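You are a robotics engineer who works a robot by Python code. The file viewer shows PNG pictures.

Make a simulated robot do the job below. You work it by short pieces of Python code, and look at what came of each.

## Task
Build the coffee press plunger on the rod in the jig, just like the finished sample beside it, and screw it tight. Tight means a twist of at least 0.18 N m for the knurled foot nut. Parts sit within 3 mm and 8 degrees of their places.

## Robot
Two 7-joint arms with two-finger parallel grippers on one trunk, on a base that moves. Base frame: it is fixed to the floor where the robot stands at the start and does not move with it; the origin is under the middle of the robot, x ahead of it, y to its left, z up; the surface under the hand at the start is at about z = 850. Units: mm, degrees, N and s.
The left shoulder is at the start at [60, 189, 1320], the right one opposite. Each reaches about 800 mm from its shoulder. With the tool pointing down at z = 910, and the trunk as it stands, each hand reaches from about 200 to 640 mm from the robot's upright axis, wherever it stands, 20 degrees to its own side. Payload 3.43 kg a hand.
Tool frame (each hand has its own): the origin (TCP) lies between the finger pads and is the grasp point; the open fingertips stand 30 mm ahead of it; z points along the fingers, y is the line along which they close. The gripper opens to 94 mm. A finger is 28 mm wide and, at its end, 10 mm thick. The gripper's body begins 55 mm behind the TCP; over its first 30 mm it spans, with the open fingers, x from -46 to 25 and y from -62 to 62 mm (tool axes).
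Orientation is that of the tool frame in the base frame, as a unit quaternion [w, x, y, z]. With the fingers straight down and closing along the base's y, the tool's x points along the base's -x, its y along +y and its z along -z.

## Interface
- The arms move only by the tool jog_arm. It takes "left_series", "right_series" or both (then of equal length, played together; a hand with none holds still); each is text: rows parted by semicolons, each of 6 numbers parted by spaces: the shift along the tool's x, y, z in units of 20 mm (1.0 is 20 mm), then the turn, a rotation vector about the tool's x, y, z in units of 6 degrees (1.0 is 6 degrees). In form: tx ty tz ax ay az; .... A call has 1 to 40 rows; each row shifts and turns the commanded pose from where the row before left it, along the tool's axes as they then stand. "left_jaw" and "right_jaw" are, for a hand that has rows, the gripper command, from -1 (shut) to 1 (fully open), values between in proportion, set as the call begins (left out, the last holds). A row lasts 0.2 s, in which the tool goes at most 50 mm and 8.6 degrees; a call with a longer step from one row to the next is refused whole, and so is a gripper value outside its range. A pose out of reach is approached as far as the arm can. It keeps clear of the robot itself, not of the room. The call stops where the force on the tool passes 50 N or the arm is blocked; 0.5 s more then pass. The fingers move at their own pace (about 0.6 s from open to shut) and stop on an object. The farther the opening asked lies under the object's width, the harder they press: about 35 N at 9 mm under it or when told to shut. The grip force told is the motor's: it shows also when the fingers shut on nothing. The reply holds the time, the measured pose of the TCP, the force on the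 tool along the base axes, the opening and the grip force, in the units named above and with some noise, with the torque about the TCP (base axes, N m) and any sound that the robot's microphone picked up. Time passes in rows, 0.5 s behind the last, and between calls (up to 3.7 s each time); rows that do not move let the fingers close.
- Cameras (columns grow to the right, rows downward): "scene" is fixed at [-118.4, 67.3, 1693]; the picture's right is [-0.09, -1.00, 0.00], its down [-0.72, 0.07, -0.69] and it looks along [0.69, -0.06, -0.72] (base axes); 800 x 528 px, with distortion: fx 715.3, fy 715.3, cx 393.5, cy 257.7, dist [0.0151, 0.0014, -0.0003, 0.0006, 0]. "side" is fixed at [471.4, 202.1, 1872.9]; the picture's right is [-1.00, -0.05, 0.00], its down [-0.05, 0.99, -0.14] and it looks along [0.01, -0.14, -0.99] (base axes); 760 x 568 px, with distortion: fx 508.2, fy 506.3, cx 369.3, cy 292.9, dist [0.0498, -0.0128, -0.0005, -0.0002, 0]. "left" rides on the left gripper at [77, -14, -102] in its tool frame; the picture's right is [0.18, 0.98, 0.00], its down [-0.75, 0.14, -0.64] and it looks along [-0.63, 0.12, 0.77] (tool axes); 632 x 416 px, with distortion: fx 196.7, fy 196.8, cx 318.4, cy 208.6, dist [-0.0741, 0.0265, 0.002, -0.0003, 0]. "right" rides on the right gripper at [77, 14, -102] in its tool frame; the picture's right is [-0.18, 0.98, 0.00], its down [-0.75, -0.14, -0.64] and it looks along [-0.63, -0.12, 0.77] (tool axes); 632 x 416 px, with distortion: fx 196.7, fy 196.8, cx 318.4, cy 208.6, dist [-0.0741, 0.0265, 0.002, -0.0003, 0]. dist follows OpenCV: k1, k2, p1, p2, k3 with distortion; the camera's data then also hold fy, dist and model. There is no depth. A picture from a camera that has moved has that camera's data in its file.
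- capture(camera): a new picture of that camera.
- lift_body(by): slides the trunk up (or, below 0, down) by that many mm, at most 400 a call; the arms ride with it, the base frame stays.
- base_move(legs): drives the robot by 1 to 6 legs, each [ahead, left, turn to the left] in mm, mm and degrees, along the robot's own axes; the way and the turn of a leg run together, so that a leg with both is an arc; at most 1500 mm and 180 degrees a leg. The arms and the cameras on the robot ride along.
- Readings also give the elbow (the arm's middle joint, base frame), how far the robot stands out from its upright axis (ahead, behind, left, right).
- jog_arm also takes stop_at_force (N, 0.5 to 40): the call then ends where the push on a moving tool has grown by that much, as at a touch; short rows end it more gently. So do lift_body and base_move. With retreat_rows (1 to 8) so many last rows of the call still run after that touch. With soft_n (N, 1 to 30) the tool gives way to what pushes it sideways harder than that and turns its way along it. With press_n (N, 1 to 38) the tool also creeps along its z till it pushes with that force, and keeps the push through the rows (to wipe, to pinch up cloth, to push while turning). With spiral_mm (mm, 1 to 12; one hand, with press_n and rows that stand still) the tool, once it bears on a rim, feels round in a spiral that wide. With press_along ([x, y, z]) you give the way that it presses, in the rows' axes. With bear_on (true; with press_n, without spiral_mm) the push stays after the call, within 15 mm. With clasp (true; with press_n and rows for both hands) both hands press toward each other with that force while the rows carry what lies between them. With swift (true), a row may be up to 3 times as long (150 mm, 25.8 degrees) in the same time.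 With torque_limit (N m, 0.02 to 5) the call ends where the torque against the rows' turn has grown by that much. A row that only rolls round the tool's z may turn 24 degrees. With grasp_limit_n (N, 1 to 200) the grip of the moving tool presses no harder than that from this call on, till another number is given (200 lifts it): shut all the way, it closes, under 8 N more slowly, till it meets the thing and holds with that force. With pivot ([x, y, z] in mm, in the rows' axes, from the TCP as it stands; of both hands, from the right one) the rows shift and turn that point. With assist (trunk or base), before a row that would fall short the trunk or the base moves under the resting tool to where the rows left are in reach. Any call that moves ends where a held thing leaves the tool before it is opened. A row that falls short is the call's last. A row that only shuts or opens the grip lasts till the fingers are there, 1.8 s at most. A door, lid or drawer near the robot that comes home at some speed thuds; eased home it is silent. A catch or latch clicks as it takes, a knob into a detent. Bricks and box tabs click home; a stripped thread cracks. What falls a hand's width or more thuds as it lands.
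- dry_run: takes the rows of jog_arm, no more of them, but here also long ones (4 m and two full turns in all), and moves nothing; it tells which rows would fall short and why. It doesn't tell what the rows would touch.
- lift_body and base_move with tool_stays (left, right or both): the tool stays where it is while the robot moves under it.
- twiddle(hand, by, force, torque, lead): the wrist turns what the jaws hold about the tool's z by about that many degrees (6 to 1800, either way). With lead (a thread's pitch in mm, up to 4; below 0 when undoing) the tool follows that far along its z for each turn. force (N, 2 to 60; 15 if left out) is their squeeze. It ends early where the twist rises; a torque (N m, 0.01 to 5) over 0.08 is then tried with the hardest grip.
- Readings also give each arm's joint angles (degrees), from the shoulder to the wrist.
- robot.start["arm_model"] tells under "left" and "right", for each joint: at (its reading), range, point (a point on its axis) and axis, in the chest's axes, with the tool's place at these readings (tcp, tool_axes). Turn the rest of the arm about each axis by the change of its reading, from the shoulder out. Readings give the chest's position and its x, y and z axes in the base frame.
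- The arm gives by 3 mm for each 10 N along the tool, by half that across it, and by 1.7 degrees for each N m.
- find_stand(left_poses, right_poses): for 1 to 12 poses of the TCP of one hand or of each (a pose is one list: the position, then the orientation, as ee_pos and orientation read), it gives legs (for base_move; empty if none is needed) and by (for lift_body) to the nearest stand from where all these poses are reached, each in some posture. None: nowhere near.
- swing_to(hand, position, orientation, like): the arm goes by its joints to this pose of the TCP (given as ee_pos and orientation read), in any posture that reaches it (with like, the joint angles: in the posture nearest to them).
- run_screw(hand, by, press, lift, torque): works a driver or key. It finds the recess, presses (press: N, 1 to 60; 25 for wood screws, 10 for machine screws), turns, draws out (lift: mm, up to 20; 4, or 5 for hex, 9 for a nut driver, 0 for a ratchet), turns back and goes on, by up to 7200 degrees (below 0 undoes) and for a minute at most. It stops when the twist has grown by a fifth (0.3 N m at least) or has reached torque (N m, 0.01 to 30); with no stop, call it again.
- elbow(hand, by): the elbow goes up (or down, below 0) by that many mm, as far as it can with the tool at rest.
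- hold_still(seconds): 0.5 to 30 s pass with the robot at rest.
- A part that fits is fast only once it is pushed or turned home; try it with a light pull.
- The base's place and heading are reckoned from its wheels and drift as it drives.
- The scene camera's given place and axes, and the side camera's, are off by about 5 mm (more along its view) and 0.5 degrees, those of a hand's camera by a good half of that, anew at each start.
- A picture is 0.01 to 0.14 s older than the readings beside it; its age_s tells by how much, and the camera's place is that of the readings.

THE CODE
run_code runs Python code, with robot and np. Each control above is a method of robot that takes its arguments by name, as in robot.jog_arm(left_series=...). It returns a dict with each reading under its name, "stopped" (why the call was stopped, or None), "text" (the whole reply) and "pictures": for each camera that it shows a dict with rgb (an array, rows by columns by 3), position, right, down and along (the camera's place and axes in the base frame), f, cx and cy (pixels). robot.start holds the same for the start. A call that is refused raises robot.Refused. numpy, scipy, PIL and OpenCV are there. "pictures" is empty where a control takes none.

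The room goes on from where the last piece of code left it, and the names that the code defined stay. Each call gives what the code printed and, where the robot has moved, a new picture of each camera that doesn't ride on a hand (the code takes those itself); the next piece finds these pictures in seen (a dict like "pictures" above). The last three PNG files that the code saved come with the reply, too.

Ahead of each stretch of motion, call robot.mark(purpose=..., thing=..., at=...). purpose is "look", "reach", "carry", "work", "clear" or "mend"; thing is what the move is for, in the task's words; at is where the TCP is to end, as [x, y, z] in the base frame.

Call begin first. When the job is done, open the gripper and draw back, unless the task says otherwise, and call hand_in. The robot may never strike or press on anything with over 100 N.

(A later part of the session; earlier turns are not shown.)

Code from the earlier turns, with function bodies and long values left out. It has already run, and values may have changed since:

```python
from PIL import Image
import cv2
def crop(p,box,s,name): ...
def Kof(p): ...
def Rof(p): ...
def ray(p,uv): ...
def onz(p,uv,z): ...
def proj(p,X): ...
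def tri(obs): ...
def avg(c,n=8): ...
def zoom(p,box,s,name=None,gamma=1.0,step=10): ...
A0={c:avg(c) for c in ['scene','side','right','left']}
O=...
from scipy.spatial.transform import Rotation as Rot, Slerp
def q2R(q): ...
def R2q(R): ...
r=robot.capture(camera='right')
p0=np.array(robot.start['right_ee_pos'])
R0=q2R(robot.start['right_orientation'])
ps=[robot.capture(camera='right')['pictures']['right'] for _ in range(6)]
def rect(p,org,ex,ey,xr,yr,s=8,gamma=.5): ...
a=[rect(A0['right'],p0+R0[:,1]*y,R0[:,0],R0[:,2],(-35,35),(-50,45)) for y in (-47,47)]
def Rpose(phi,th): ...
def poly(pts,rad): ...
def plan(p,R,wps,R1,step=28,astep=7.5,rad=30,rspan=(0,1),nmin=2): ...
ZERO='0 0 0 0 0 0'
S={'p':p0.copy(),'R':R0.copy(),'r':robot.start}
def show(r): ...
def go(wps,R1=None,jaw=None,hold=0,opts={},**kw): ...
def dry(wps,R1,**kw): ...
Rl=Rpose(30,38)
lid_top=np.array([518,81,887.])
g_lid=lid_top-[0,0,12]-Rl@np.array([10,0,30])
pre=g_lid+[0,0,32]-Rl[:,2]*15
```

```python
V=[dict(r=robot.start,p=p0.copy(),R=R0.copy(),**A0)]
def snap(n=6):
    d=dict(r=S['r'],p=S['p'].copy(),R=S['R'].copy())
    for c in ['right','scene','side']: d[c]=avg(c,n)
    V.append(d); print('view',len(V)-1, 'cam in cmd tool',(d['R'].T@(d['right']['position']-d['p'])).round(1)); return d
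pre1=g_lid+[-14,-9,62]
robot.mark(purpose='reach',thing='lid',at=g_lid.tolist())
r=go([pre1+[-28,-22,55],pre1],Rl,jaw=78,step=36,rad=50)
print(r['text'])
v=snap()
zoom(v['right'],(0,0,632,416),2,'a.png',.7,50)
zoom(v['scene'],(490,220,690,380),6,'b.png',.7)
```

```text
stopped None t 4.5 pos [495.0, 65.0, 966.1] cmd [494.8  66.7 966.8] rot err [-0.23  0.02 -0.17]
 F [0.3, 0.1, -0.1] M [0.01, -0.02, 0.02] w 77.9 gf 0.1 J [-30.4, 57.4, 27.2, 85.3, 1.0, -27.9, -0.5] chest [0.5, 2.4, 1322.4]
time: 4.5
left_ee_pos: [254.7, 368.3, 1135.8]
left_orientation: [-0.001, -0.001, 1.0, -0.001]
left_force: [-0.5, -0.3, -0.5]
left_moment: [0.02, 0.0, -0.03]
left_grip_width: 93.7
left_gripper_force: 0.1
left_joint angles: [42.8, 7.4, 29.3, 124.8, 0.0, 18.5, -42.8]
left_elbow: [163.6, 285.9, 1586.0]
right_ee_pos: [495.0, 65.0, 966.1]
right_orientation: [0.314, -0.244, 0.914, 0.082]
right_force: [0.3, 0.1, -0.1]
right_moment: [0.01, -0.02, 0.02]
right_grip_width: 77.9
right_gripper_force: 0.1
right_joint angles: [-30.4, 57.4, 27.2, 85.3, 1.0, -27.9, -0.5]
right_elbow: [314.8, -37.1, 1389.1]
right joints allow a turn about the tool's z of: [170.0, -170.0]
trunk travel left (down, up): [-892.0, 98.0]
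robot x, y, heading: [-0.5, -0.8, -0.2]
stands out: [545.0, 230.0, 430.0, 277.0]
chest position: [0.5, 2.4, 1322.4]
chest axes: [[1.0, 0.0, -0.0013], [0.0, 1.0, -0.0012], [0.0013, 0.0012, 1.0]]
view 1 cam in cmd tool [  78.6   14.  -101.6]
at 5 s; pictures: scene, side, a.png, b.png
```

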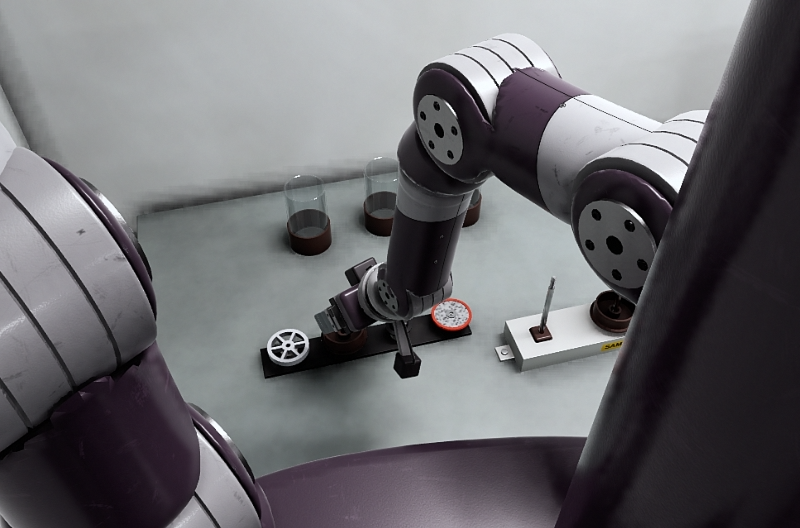

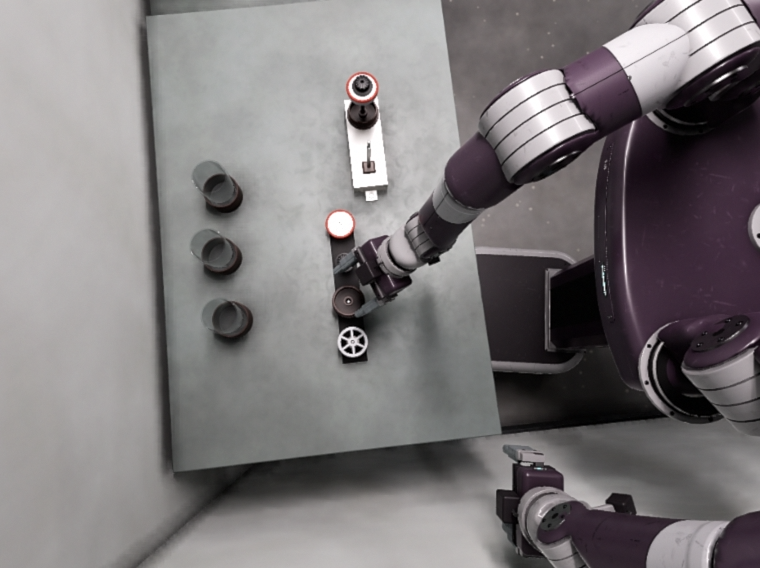

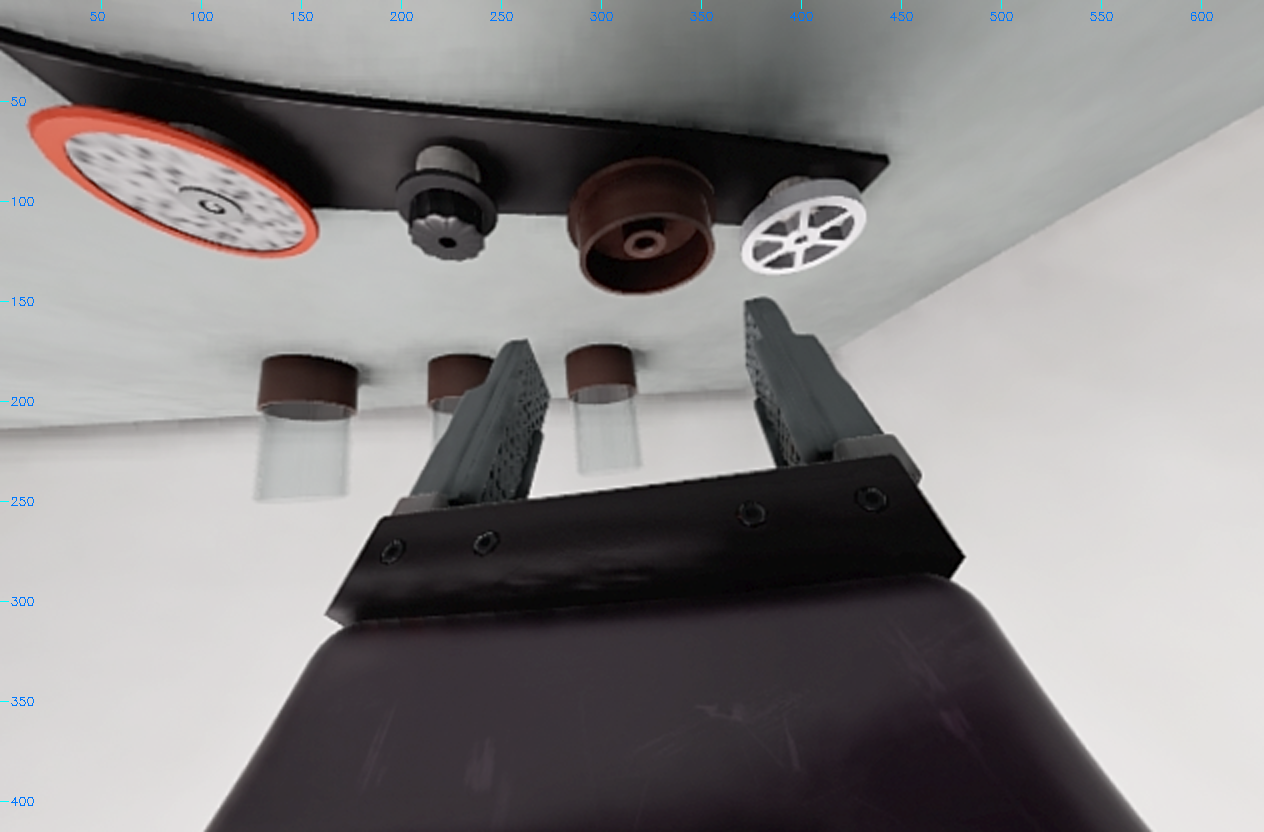

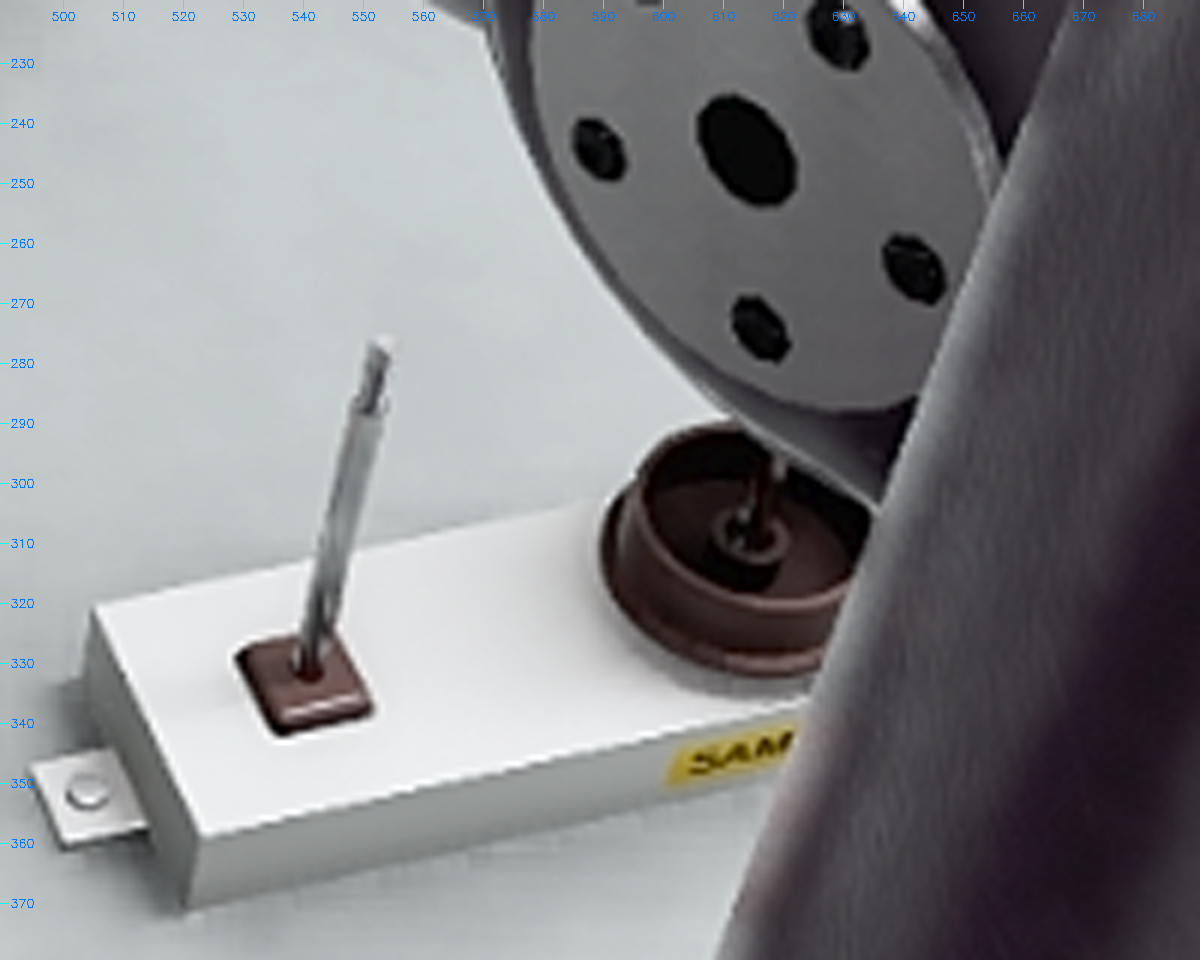

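```python
zoom(v['right'],(270,65,455,155),8,'a.png',.55)
zoom(v['right'],(80,60,260,140),8,'b.png',.55)
zoom(v['right'],(230,135,420,235),8,'c.png',.55)
print(r['pictures'].keys())
```

```text
dict_keys([])
at 5 s; pictures: a.png, b.png, c.png
```

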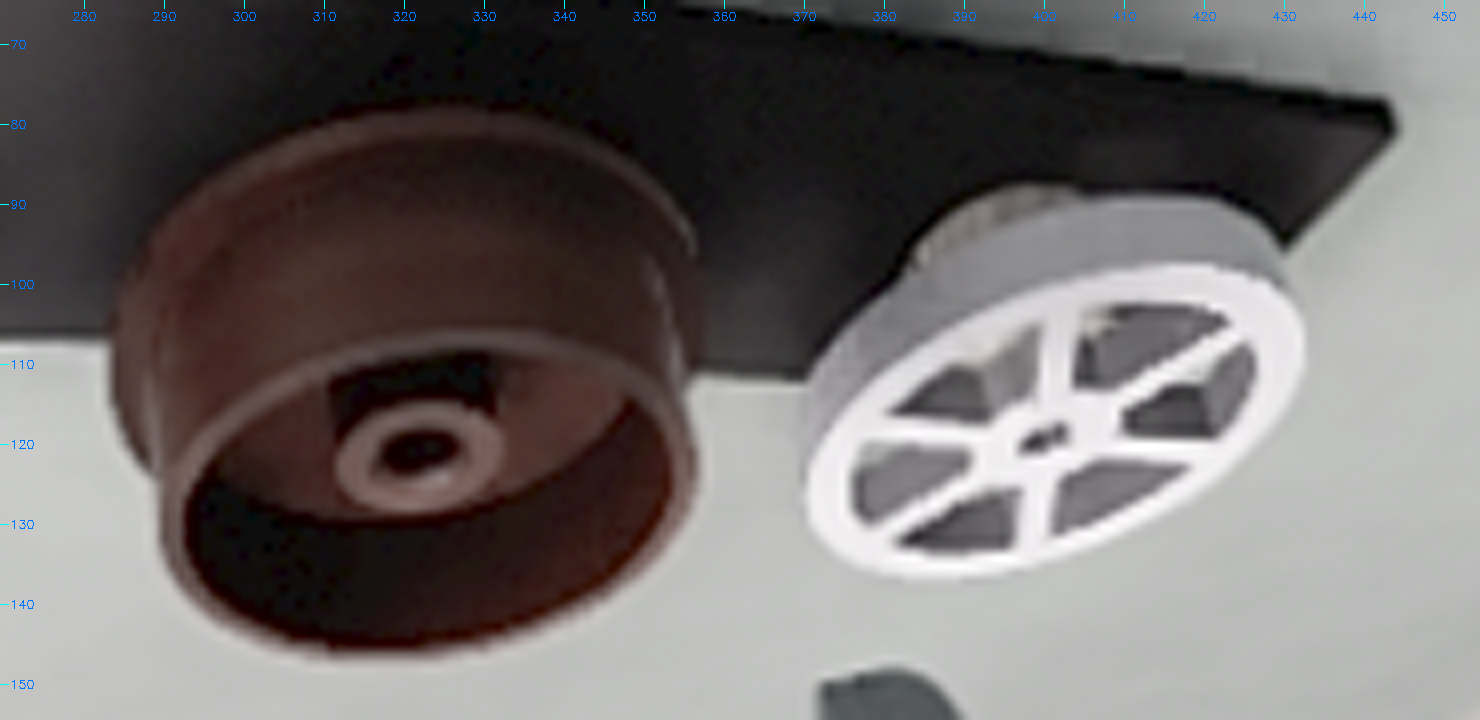

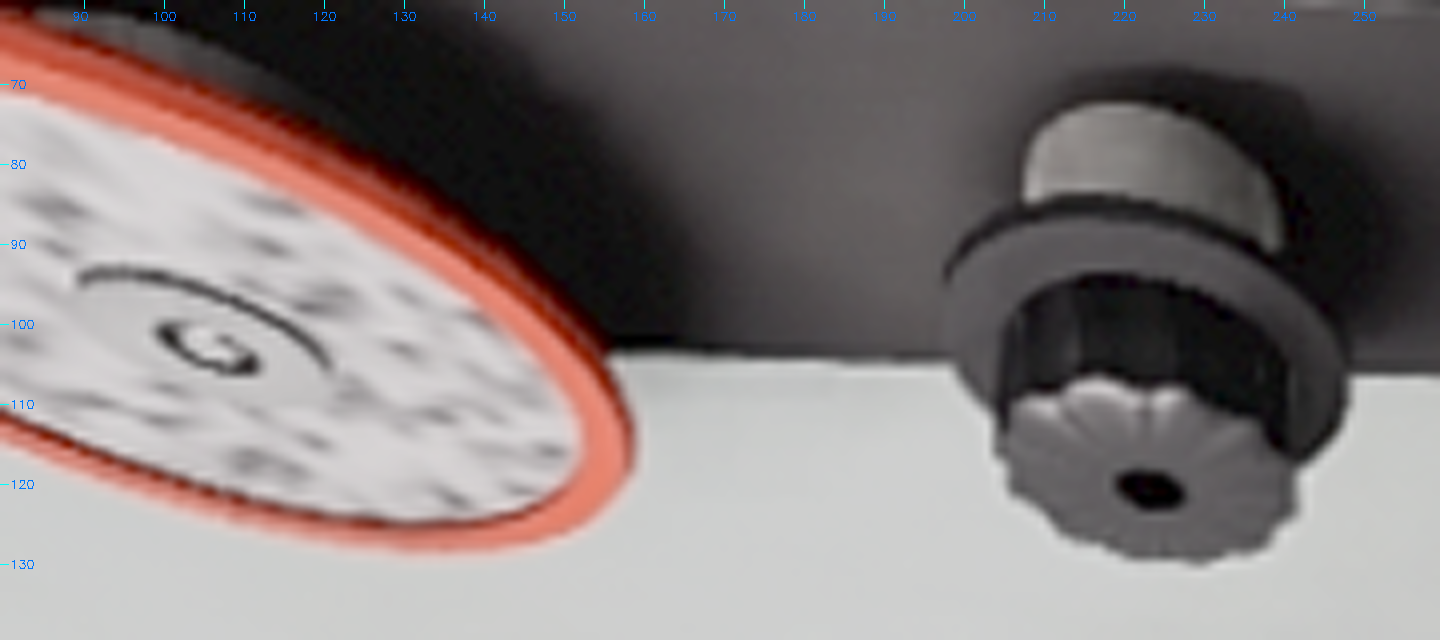

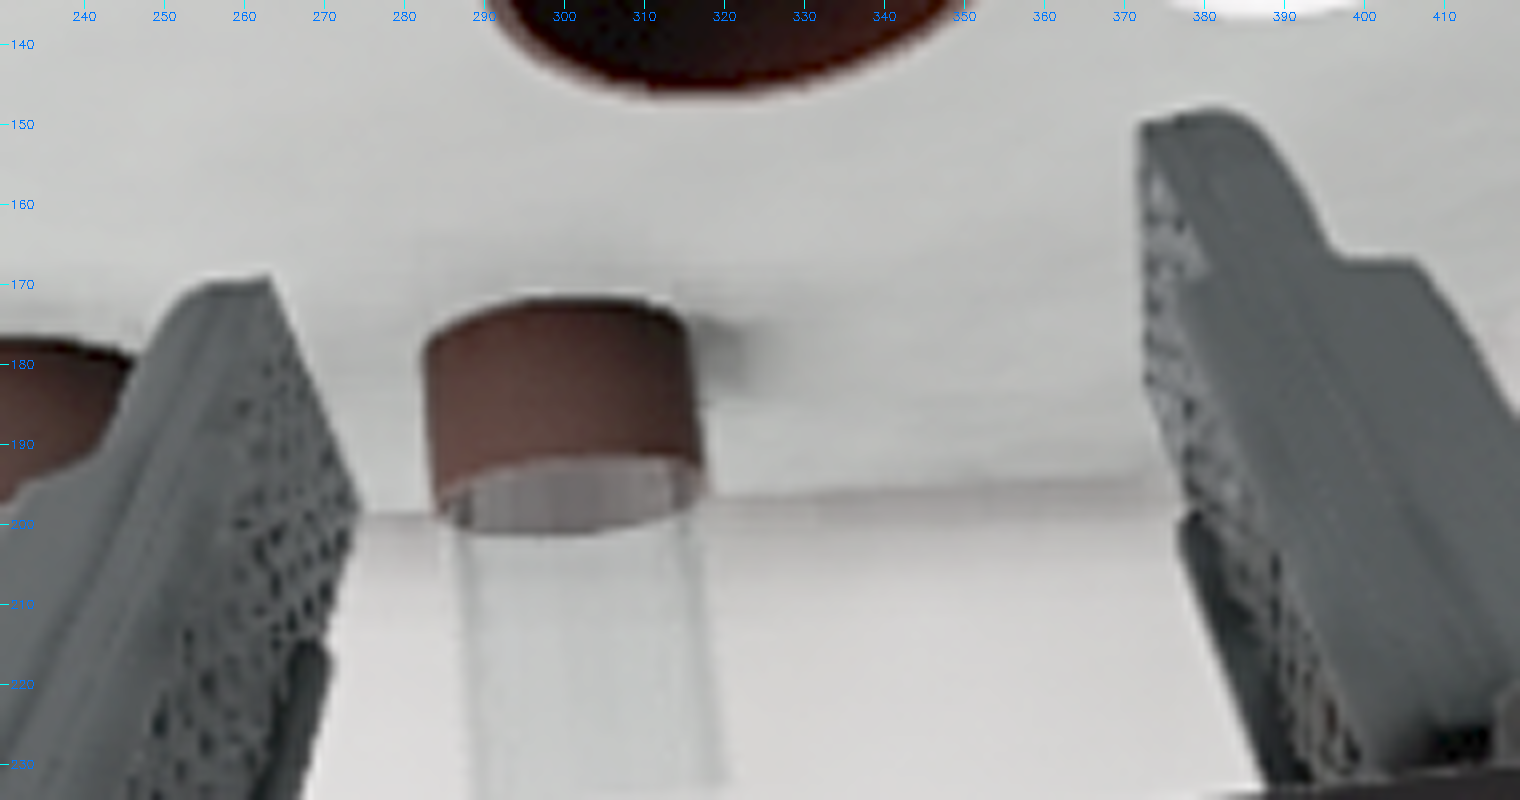

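```python
zoom(V[0]['right'],(340,130,500,220),9,'a.png',.55)
zoom(V[0]['right'],(225,155,345,245),9,'b.png',.55)
zoom(v['side'],(320,225,430,335),9,'c.png',.6)
```

```text
at 5 s; pictures: a.png, b.png, c.png
```

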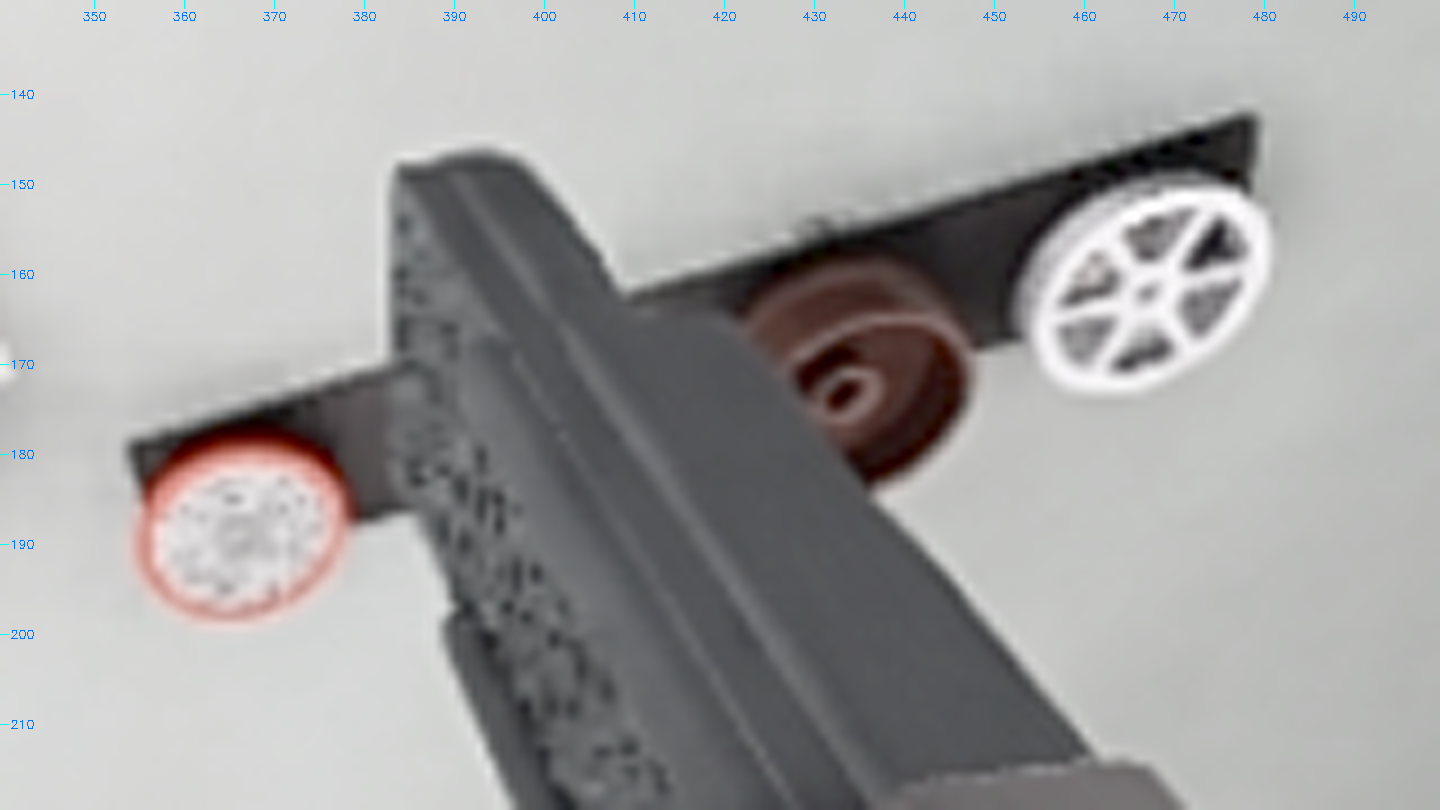

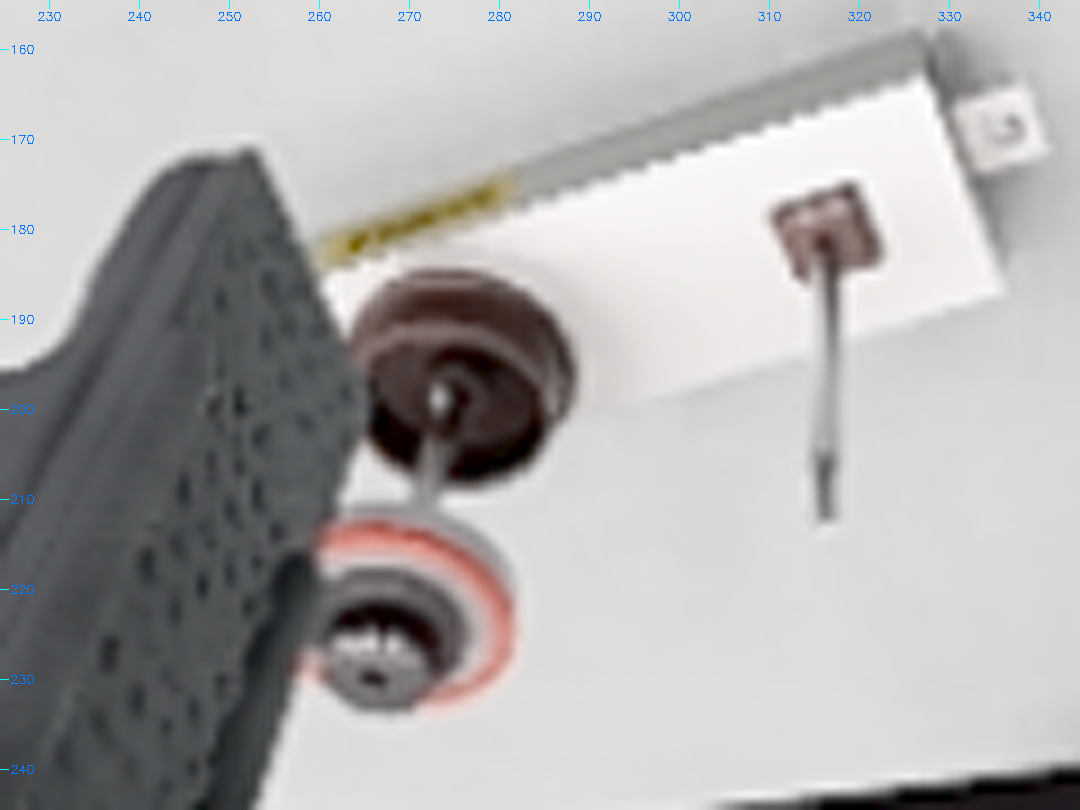

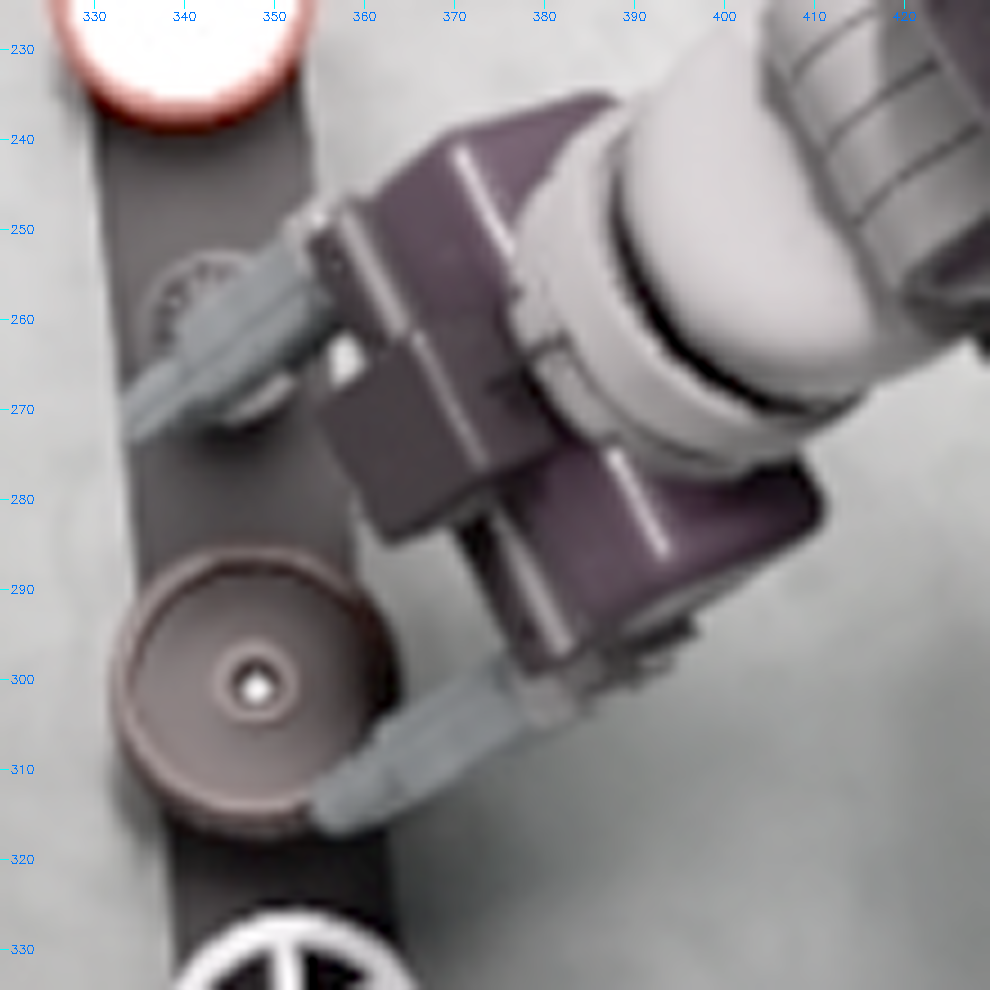

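```python
from scipy.optimize import least_squares
RC=Rof(dict(right=[-0.1825,0.9832,0],down=[-0.7532,-0.1398,-0.6428],along=[-0.632,-0.1173,0.766]))  # tool->cam
print((Rof(V[1]['right'])@V[1]['R']).round(4))
TC=np.array([77,14,-102.])
def Z(box,s,*pts):
    o=[(box[0]+x/s-.5,box[1]+y/s-.5) for x,y in pts]; return o[0] if len(o)==1 else o
OBS=[]  # (name, cam, view, uv, sigma)
for k,o in O.items():
    for c,uv in o.items(): OBS.append((k,c,0,uv,.5 if k in('tip','shoulder','base','snut','rack_far','rack_near') else .3))
OBS+=[('lid','right',1,(322,121.1),.3),('spoke','right',1,(400.1,119.4),.3),('rack_near','right',1,(444.4,81),.5),('mesh','right',1,(105.5,102.8),.5),('nut','right',1,(223.4,120.6),.3),
('spoke','right',0,(467.1,161.8),.3),('lid','right',0,(433.2,173.3),.3),('rack_near','right',0,(479.3,142.8),.5),('rack_nr','right',0,(353.6,179),.5),('rack_nr','scene',0,(470.8,332.3),.5)]
TOBS=[((14,-39,30),'right',1,(263.1,168.9),.4),((-14,-39,30),'right',1,(274.8,198.4),.5),((14,39,30),'right',1,(371.8,150),.4),((-14,39,30),'right',1,(372.4,182.6),1.),
((14,47,30),'right',0,(383.3,147.7),.4),((14,-47,30),'right',0,(253.1,170.8),.4),((-14,-47,30),'right',0,(265.8,199.5),.8),
((-14,-39,30),'side',1,(335.1,273.7),.7),((-14,39,30),'side',1,(353.6,312.3),.7)]
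HOBS=[] # held points: unknown in tool frame
VERT=[('tip','base'),('shoulder','base')]
def pose0(v):
    # blend of commanded pose, reading and camera-derived pose
    r=v['r']; Rr=q2R(r['right_orientation'])
    R=Rot.from_matrix([v['R'],Rr]).mean(weights=[.6,.4]).as_matrix()
    return .6*v['p']+.4*np.array(r['right_ee_pos']),R
def BA(verbose=True):
    names=sorted(set(o[0] for o in OBS)); hn=sorted(set(o[0] for o in HOBS)); vs=sorted(set(o[2] for o in OBS+TOBS+HOBS)|{len(V)-1})
    P0={i:pose0(V[i]) for i in vs}
    X0=[tri([(V[o[2]][o[1]],o[3]) for o in OBS if o[0]==n])[0] for n in names]
    def unpack(x):
        cams={};poses={}
        for j,c in enumerate(['scene','side']):
            d=x[6+6*j:12+6*j];p=dict(V[0][c]);R=Rof(p)@Rot.from_rotvec(np.radians(d[3:])).as_matrix()
            p['position']=p['position']+d[:3];p['right'],p['down'],p['along']=R
            for i in vs: cams[c,i]=dict(p,rgb=V[i][c]['rgb'])
        Rc=RC@Rot.from_rotvec(np.radians(x[3:6])).as_matrix();tc=TC+x[:3]
        for j,i in enumerate(vs):
            d=x[18+6*j:24+6*j];pp=P0[i][0]+d[:3];R=Rot.from_rotvec(np.radians(d[3:])).as_matrix()@P0[i][1]
            poses[i]=(pp,R);p=dict(V[i]['right']);p['position']=pp+R@tc;p['right'],p['down'],p['along']=Rc@R.T;cams['right',i]=p
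        k=18+6*len(vs);pts=dict(zip(names+hn,x[k:].reshape(-1,3)))
        return cams,poses,pts,(tc,Rc)
    def res(x):
        cams,poses,pts,_=unpack(x)
        e=[x[:3]/2.5,x[3:6]/.35,x[6:9]/6,x[9:12]/.5,x[12:15]/6,x[15:18]/.5]
        for j in range(len(vs)): e+=[x[18+6*j:21+6*j]/.6,x[21+6*j:24+6*j]/.12]
        for n,c,i,uv,s in OBS: e.append((proj(cams[c,i],pts[n])[0]-uv)/s)
        for t,c,i,uv,s in TOBS: e.append((proj(cams[c,i],poses[i][0]+poses[i][1]@np.array(t))[0]-uv)/s)
        for n,c,i,uv,s in HOBS: e.append((proj(cams[c,i],poses[i][0]+poses[i][1]@pts[n])[0]-uv)/s)
        for a,b in VERT: e.append((pts[a]-pts[b])[:2]/.5)
        return np.concatenate(e)
    x0=np.r_[np.zeros(18+6*len(vs)),np.ravel(X0),np.tile([0,0,20.],len(hn))]
    s=least_squares(res,x0,loss='soft_l1',f_scale=2)
    global CAM,POSE,PT,MOUNT
    CAM,POSE,PT,MOUNT=unpack(s.x)
    sd=np.sqrt(np.diag(np.linalg.inv(s.jac.T@s.jac)))
    print('cost',round(s.cost,1),'n',len(s.fun)-len(x0),'mount',s.x[:6].round(2),'scene',s.x[6:12].round(2),'side',s.x[12:18].round(2))
    k=18+6*len(vs)
    if verbose:
        for j,n in enumerate(names+hn): print(' ',n,PT[n].round(1),sd[k+3*j:k+3*j+3].round(1))
        for i in vs: print('  view',i,'true-cmd',(POSE[i][0]-V[i]['p']).round(2),np.degrees(Rot.from_matrix(POSE[i][1]@V[i]['R'].T).as_rotvec()).round(2))
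    E=s.fun[k:k+2*len(OBS+TOBS+HOBS)].reshape(-1,2)
    for o,e in zip(OBS+TOBS+HOBS,E):
        if np.abs(e).max()>2: print('  big',o[:3],(e*o[4]).round(1))
BA()
def circ(obs,c0,r0,fix={}):
    # horizontal circle from edge points; obs: list of (cam,[uv]); fix: index->(value,sigma) of x,y,z,r
    def res(x):
        e=[np.linalg.norm(onz(p,uv,x[2])[:2]-x[:2])-x[3] for p,L in obs for uv in L]
        return np.r_[np.array(e)/.4,[(x[k]-a)/b for k,(a,b) in fix.items()]]
    s=least_squares(res,np.r_[c0,r0]); return s.x.round(2),round(float(np.std(s.fun)*.4),2)
rim=Z((270,65),8,(162,520),(200,603),(280,645),(380,660),(500,638),(620,582),(690,500),(697,455),(660,383),(580,342),(480,328),(380,343),(280,385),(200,445))
L=PT['lid'];print('rim',circ([(CAM['right',1],rim)],L,28,{0:(L[0],.2),1:(L[1],.2)}))
fl=Z((270,65),8,(112,340),(150,245),(250,163),(350,118),(450,106),(560,124),(650,185),(695,245))
print('flange low',circ([(CAM['right',1],fl)],L-[0,0,20],31,{0:(L[0],.2),1:(L[1],.2)}))
sp=Z((270,65),8,(806,500),(850,562),(940,578),(1060,553),(1180,495),(1280,410),(1305,345),(1260,278),(1170,263),(1050,286),(930,345),(840,425))
L=PT['spoke'];print('spoke top',circ([(CAM['right',1],sp)],L,28,{0:(L[0],.2),1:(L[1],.2)}))
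sp=Z((270,65),8,(1260,222),(1200,197),(1140,192),(1050,208),(960,245),(880,297),(820,362))
print('spoke low',circ([(CAM['right',1],sp)],L,28,{0:(L[0],.2),1:(L[1],.2)}))
```

```text
[[-0.1861  0.9825  0.0038]
 [-0.7553 -0.1406 -0.6401]
 [-0.6283 -0.122   0.7683]]
cost 19.0 n 66 mount [-1.03 -0.73  4.75  0.1   0.65 -0.22] scene [-0.4  -0.99 -6.42 -0.42  0.27 -0.14] side [-2.64  2.02  1.24 -0.34 -0.06 -0.23]
  base [ 492.7 -191.8  882.5] [1.5 0.9 2.1]
  bolt [ 484.1 -140.4  854.8] [1.4 0.8 1.9]
  jig_far [ 521.4 -146.7  877.5] [1.5 0.8 1.8]
  jig_near [ 451.8 -158.1  877.1] [1.4 0.8 1.8]
  lid [517.   86.9 888.3] [1.  0.8 0.9]
  mesh [543.3 -71.  875.8] [1.2 0.8 1.2]
  nut [530.5   7.9 889.4] [1.2 0.7 1. ]
  rack_far [521.8 208.8 854.5] [1.5 1.2 2.3]
  rack_near [472.8 200.5 855.1] [1.1 1.2 1.3]
  rack_nr [523.5 -99.1 852.8] [3.9 1.1 5.1]
  shoulder [ 492.7 -191.8  974.9] [1.6 0.9 1.9]
  snut [ 511.1 -301.9 1006.7] [2.1 1.6 2.6]
  spoke [503.6 165.7 882.3] [1. 1. 1.]
  tip [ 492.7 -191.8  996.2] [1.6 0.9 1.8]
  view 0 true-cmd [0.36 0.32 0.19] [ 0.03 -0.09  0.07]
  view 1 true-cmd [-0.26 -1.01 -0.42] [-0.07  0.07 -0.18]
rim (array([516.94,  87.01, 896.61,  28.5 ]), 0.37)
flange low (array([516.95,  87.01, 875.25,  32.35]), 0.28)
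spoke top (array([503.63, 165.67, 882.57,  29.04]), 0.44)
spoke low (array([503.5 , 165.77, 873.19,  28.97]), 0.12)
at 5 s; pictures: none, as the robot has not moved
```

```python
g_lid=np.array([517,87.4,884.0])-Rl@np.array([11,0,30])
robot.mark(purpose='reach',thing='lid',at=g_lid.tolist())
r=go([g_lid+[0,0,24],g_lid],Rl,step=16,rad=18)
v=snap()
def jaw(w,n=1,**o):
    r=robot.jog_arm(right_series='; '.join([ZERO]*n),right_jaw=float(np.clip(w/47-1,-1,1)),**o); show(r); return r
zoom(v['right'],(230,110,420,235),7,'a.png',.55)
zoom(v['side'],(320,245,430,355),8,'b.png',.6)
```

```text
stopped None t 6.0 pos [509.8, 81.6, 915.0] cmd [508.5  82.5 914.4] rot err [-0.16  0.04 -0.03]
 F [0.3, -0.5, -0.9] M [-0.01, -0.03, 0.05] w 77.9 gf 0.0 J [-31.4, 69.1, 24.5, 73.9, 2.5, -25.5, -1.1] chest [0.6, 2.4, 1322.4]
view 2 cam in cmd tool [  76.1   15.6 -101.7]
at 6 s; pictures: scene, side, a.png, b.png
```

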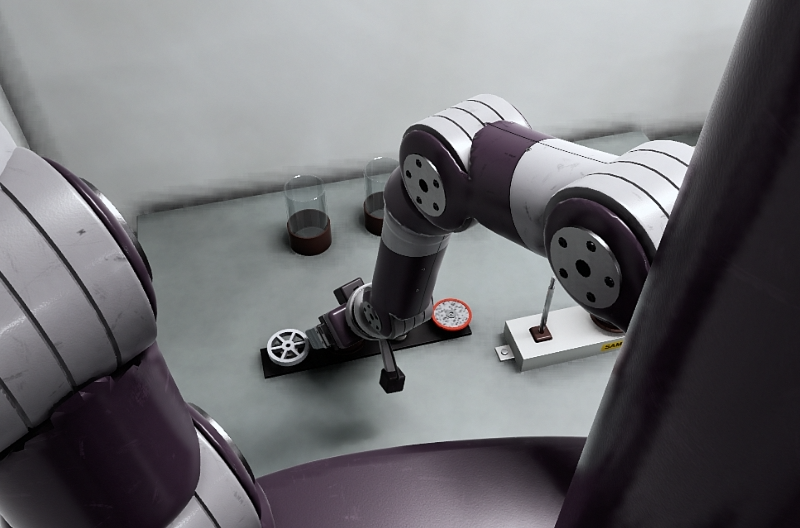

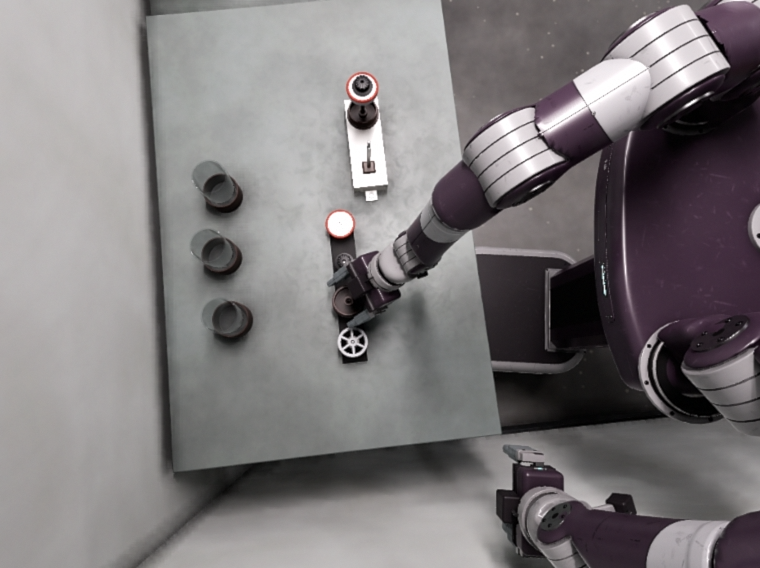

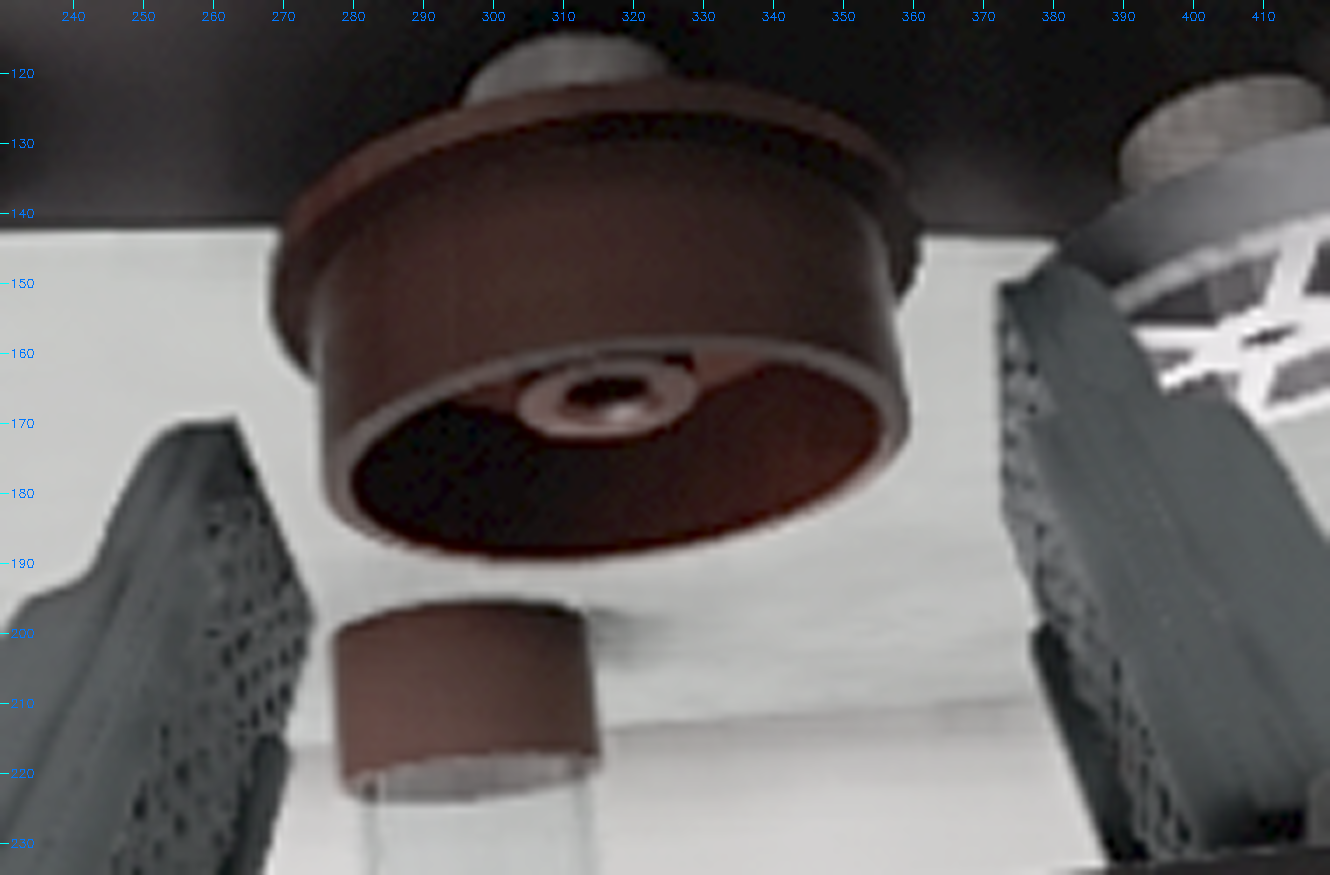

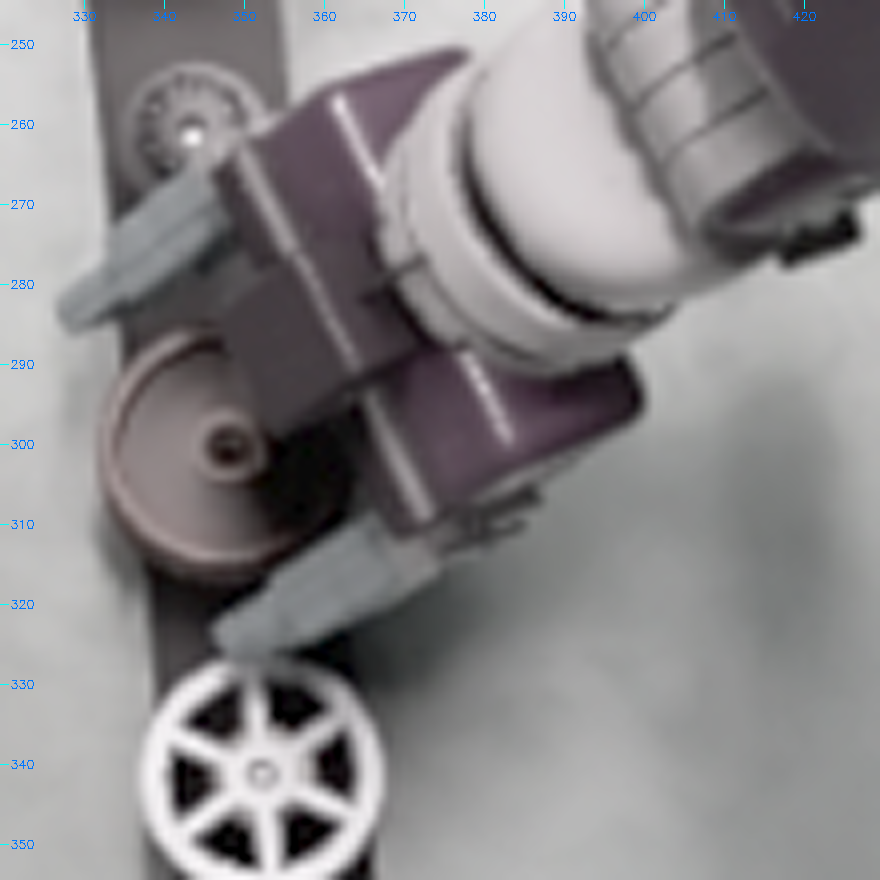

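```python
OBS+=[('lid','right',2,Z((230,110),7,(607,396)),.3),('spoke','right',2,Z((230,110),7,(1268,335)),.3)]
TOBS+=[((-14,-39,30),'side',2,Z((320,245),8,(75,335)),.7),((-14,39,30),'side',2,Z((320,245),8,(211,626)),.7)]
BA(False); print('lid in tool',POSE[2][1].T@(PT['lid']-POSE[2][0]))
r=jaw(0,3,grasp_limit_n=28)
v=snap()
zoom(v['right'],(230,110,420,235),7,'a.png',.55)
zoom(V[2]['right'],(0,80,270,200),5,'b.png',.55)
```

```text
cost 22.0 n 74 mount [-1.27 -0.54  4.61  0.04  0.54 -0.24] scene [-0.62 -1.16 -6.42 -0.38  0.24 -0.16] side [-2.85  2.34  1.08 -0.31 -0.07 -0.21]
lid in tool [10.34941722 -0.21340382 26.84885931]
stopped None t 7.4 pos [509.5, 81.9, 915.6] cmd [508.5  82.5 914.4] rot err [-0.08  0.28 -0.08]
 F [0.8, 0.6, -0.3] M [0.0, -0.01, -0.01] w 56.0 gf 26.9 J [-31.4, 69.1, 24.6, 73.9, 1.9, -25.6, -0.5] chest [0.6, 2.4, 1322.4]
view 3 cam in cmd tool [  77.7   14.2 -102.7]
at 7 s; pictures: scene, side, a.png, b.png
```

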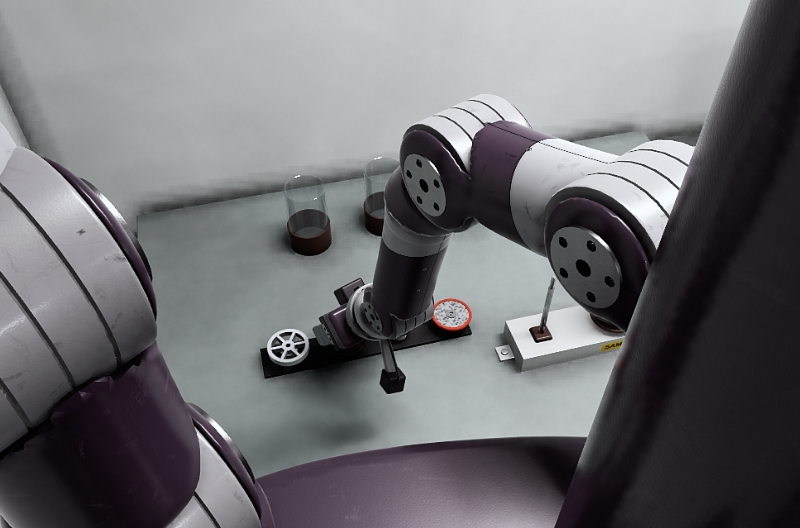

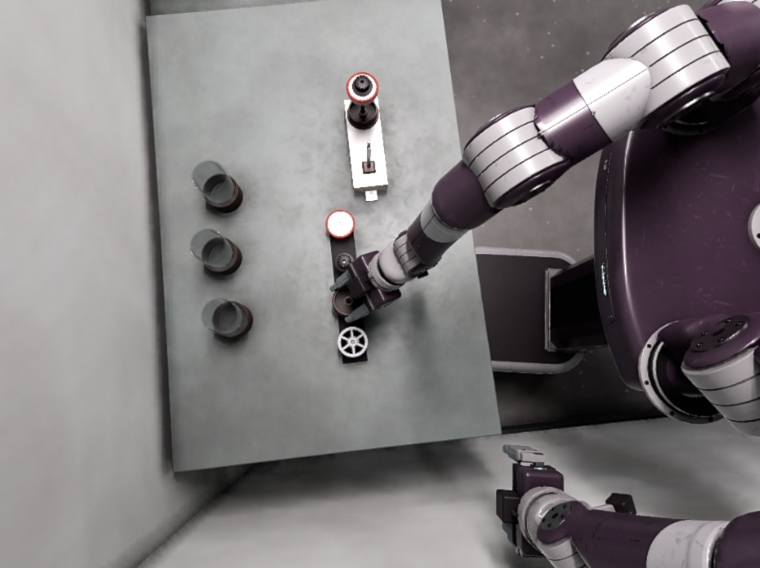

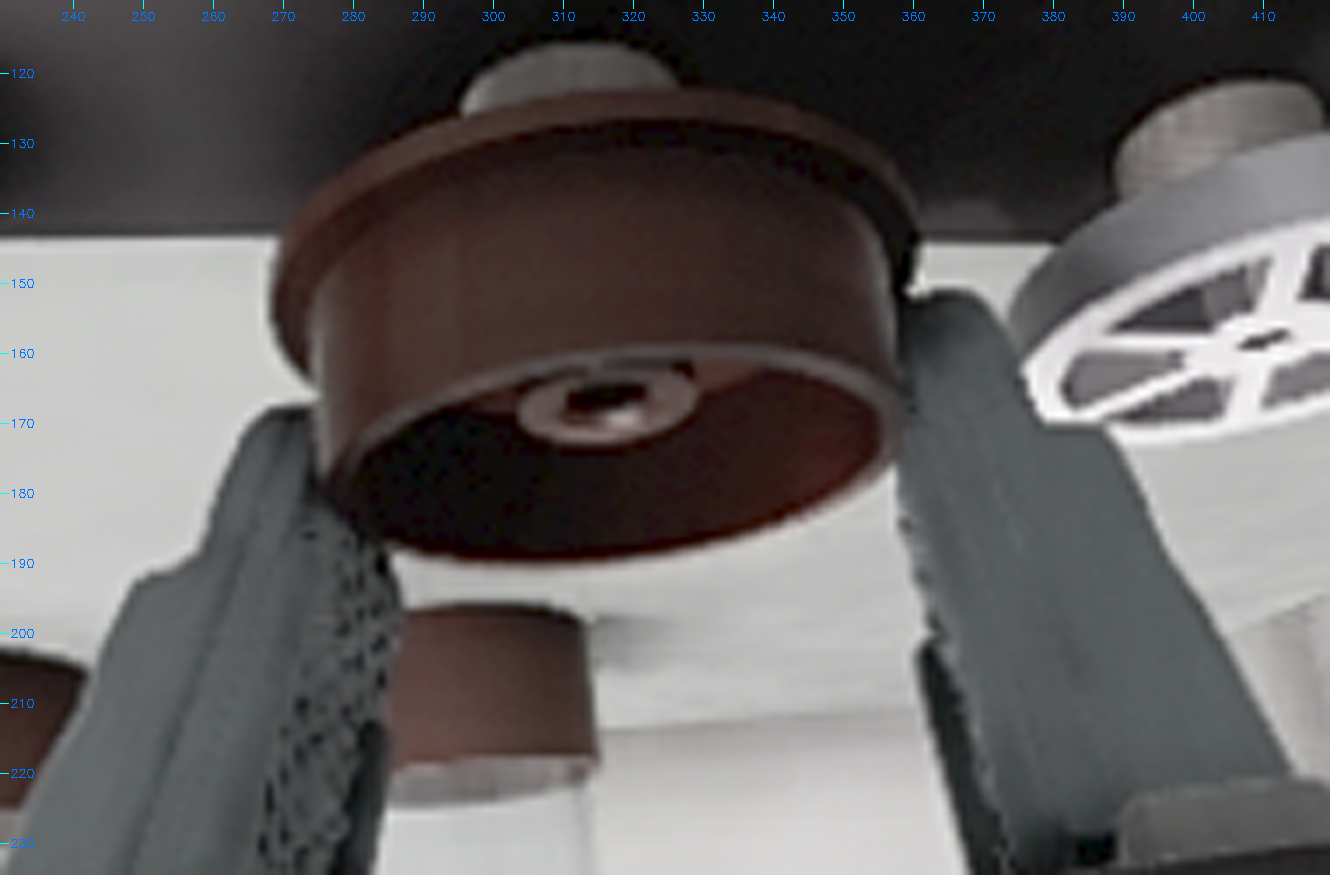

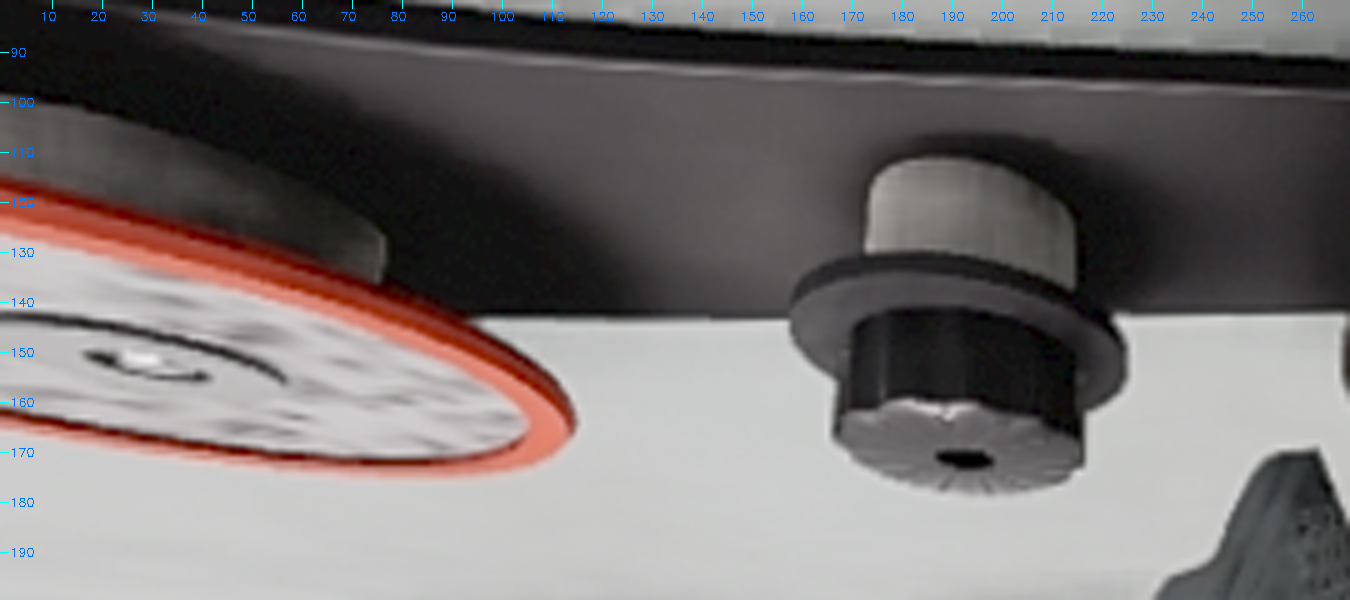

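```python
OBS+=[('nut','right',2,Z((0,80),5,(965,459)),.3),('mesh','right',2,Z((0,80),5,(148,366)),1.)]
hub_t=np.array([10.35,-0.1,26.85])
Rr=Rpose(10,38)
hov=PT['tip']+[0,0,30]-Rr@hub_t
robot.mark(purpose='carry',thing='lid',at=(hov-[0,0,128]).tolist())
r=go([S['p']+[0,0,55],hov+[4,95,6],hov],Rr,step=34,rad=[38,60],rspan=(.1,.95))
v=snap()
zoom(v['right'],(0,0,632,416),2,'a.png',.7,50)
zoom(v['right'],(235,20,405,210),6,'b.png',.55)
zoom(v['side'],(320,60,430,200),8,'c.png',.6)
```

```text
stopped None t 11.1 pos [484.0, -194.6, 1055.1] cmd [ 483.9 -193.5 1053.6] rot err [-0.12  0.28 -0.21]
 F [0.0, -0.7, 0.2] M [0.01, 0.02, 0.02] w 56.0 gf 26.3 J [5.3, 33.2, 34.2, 108.6, -16.5, -34.1, 1.7] chest [0.5, 1.4, 1322.6]
view 4 cam in cmd tool [  77.7   13.3 -102.9]
at 11 s; pictures: scene, side, a.png, b.png, c.png
```

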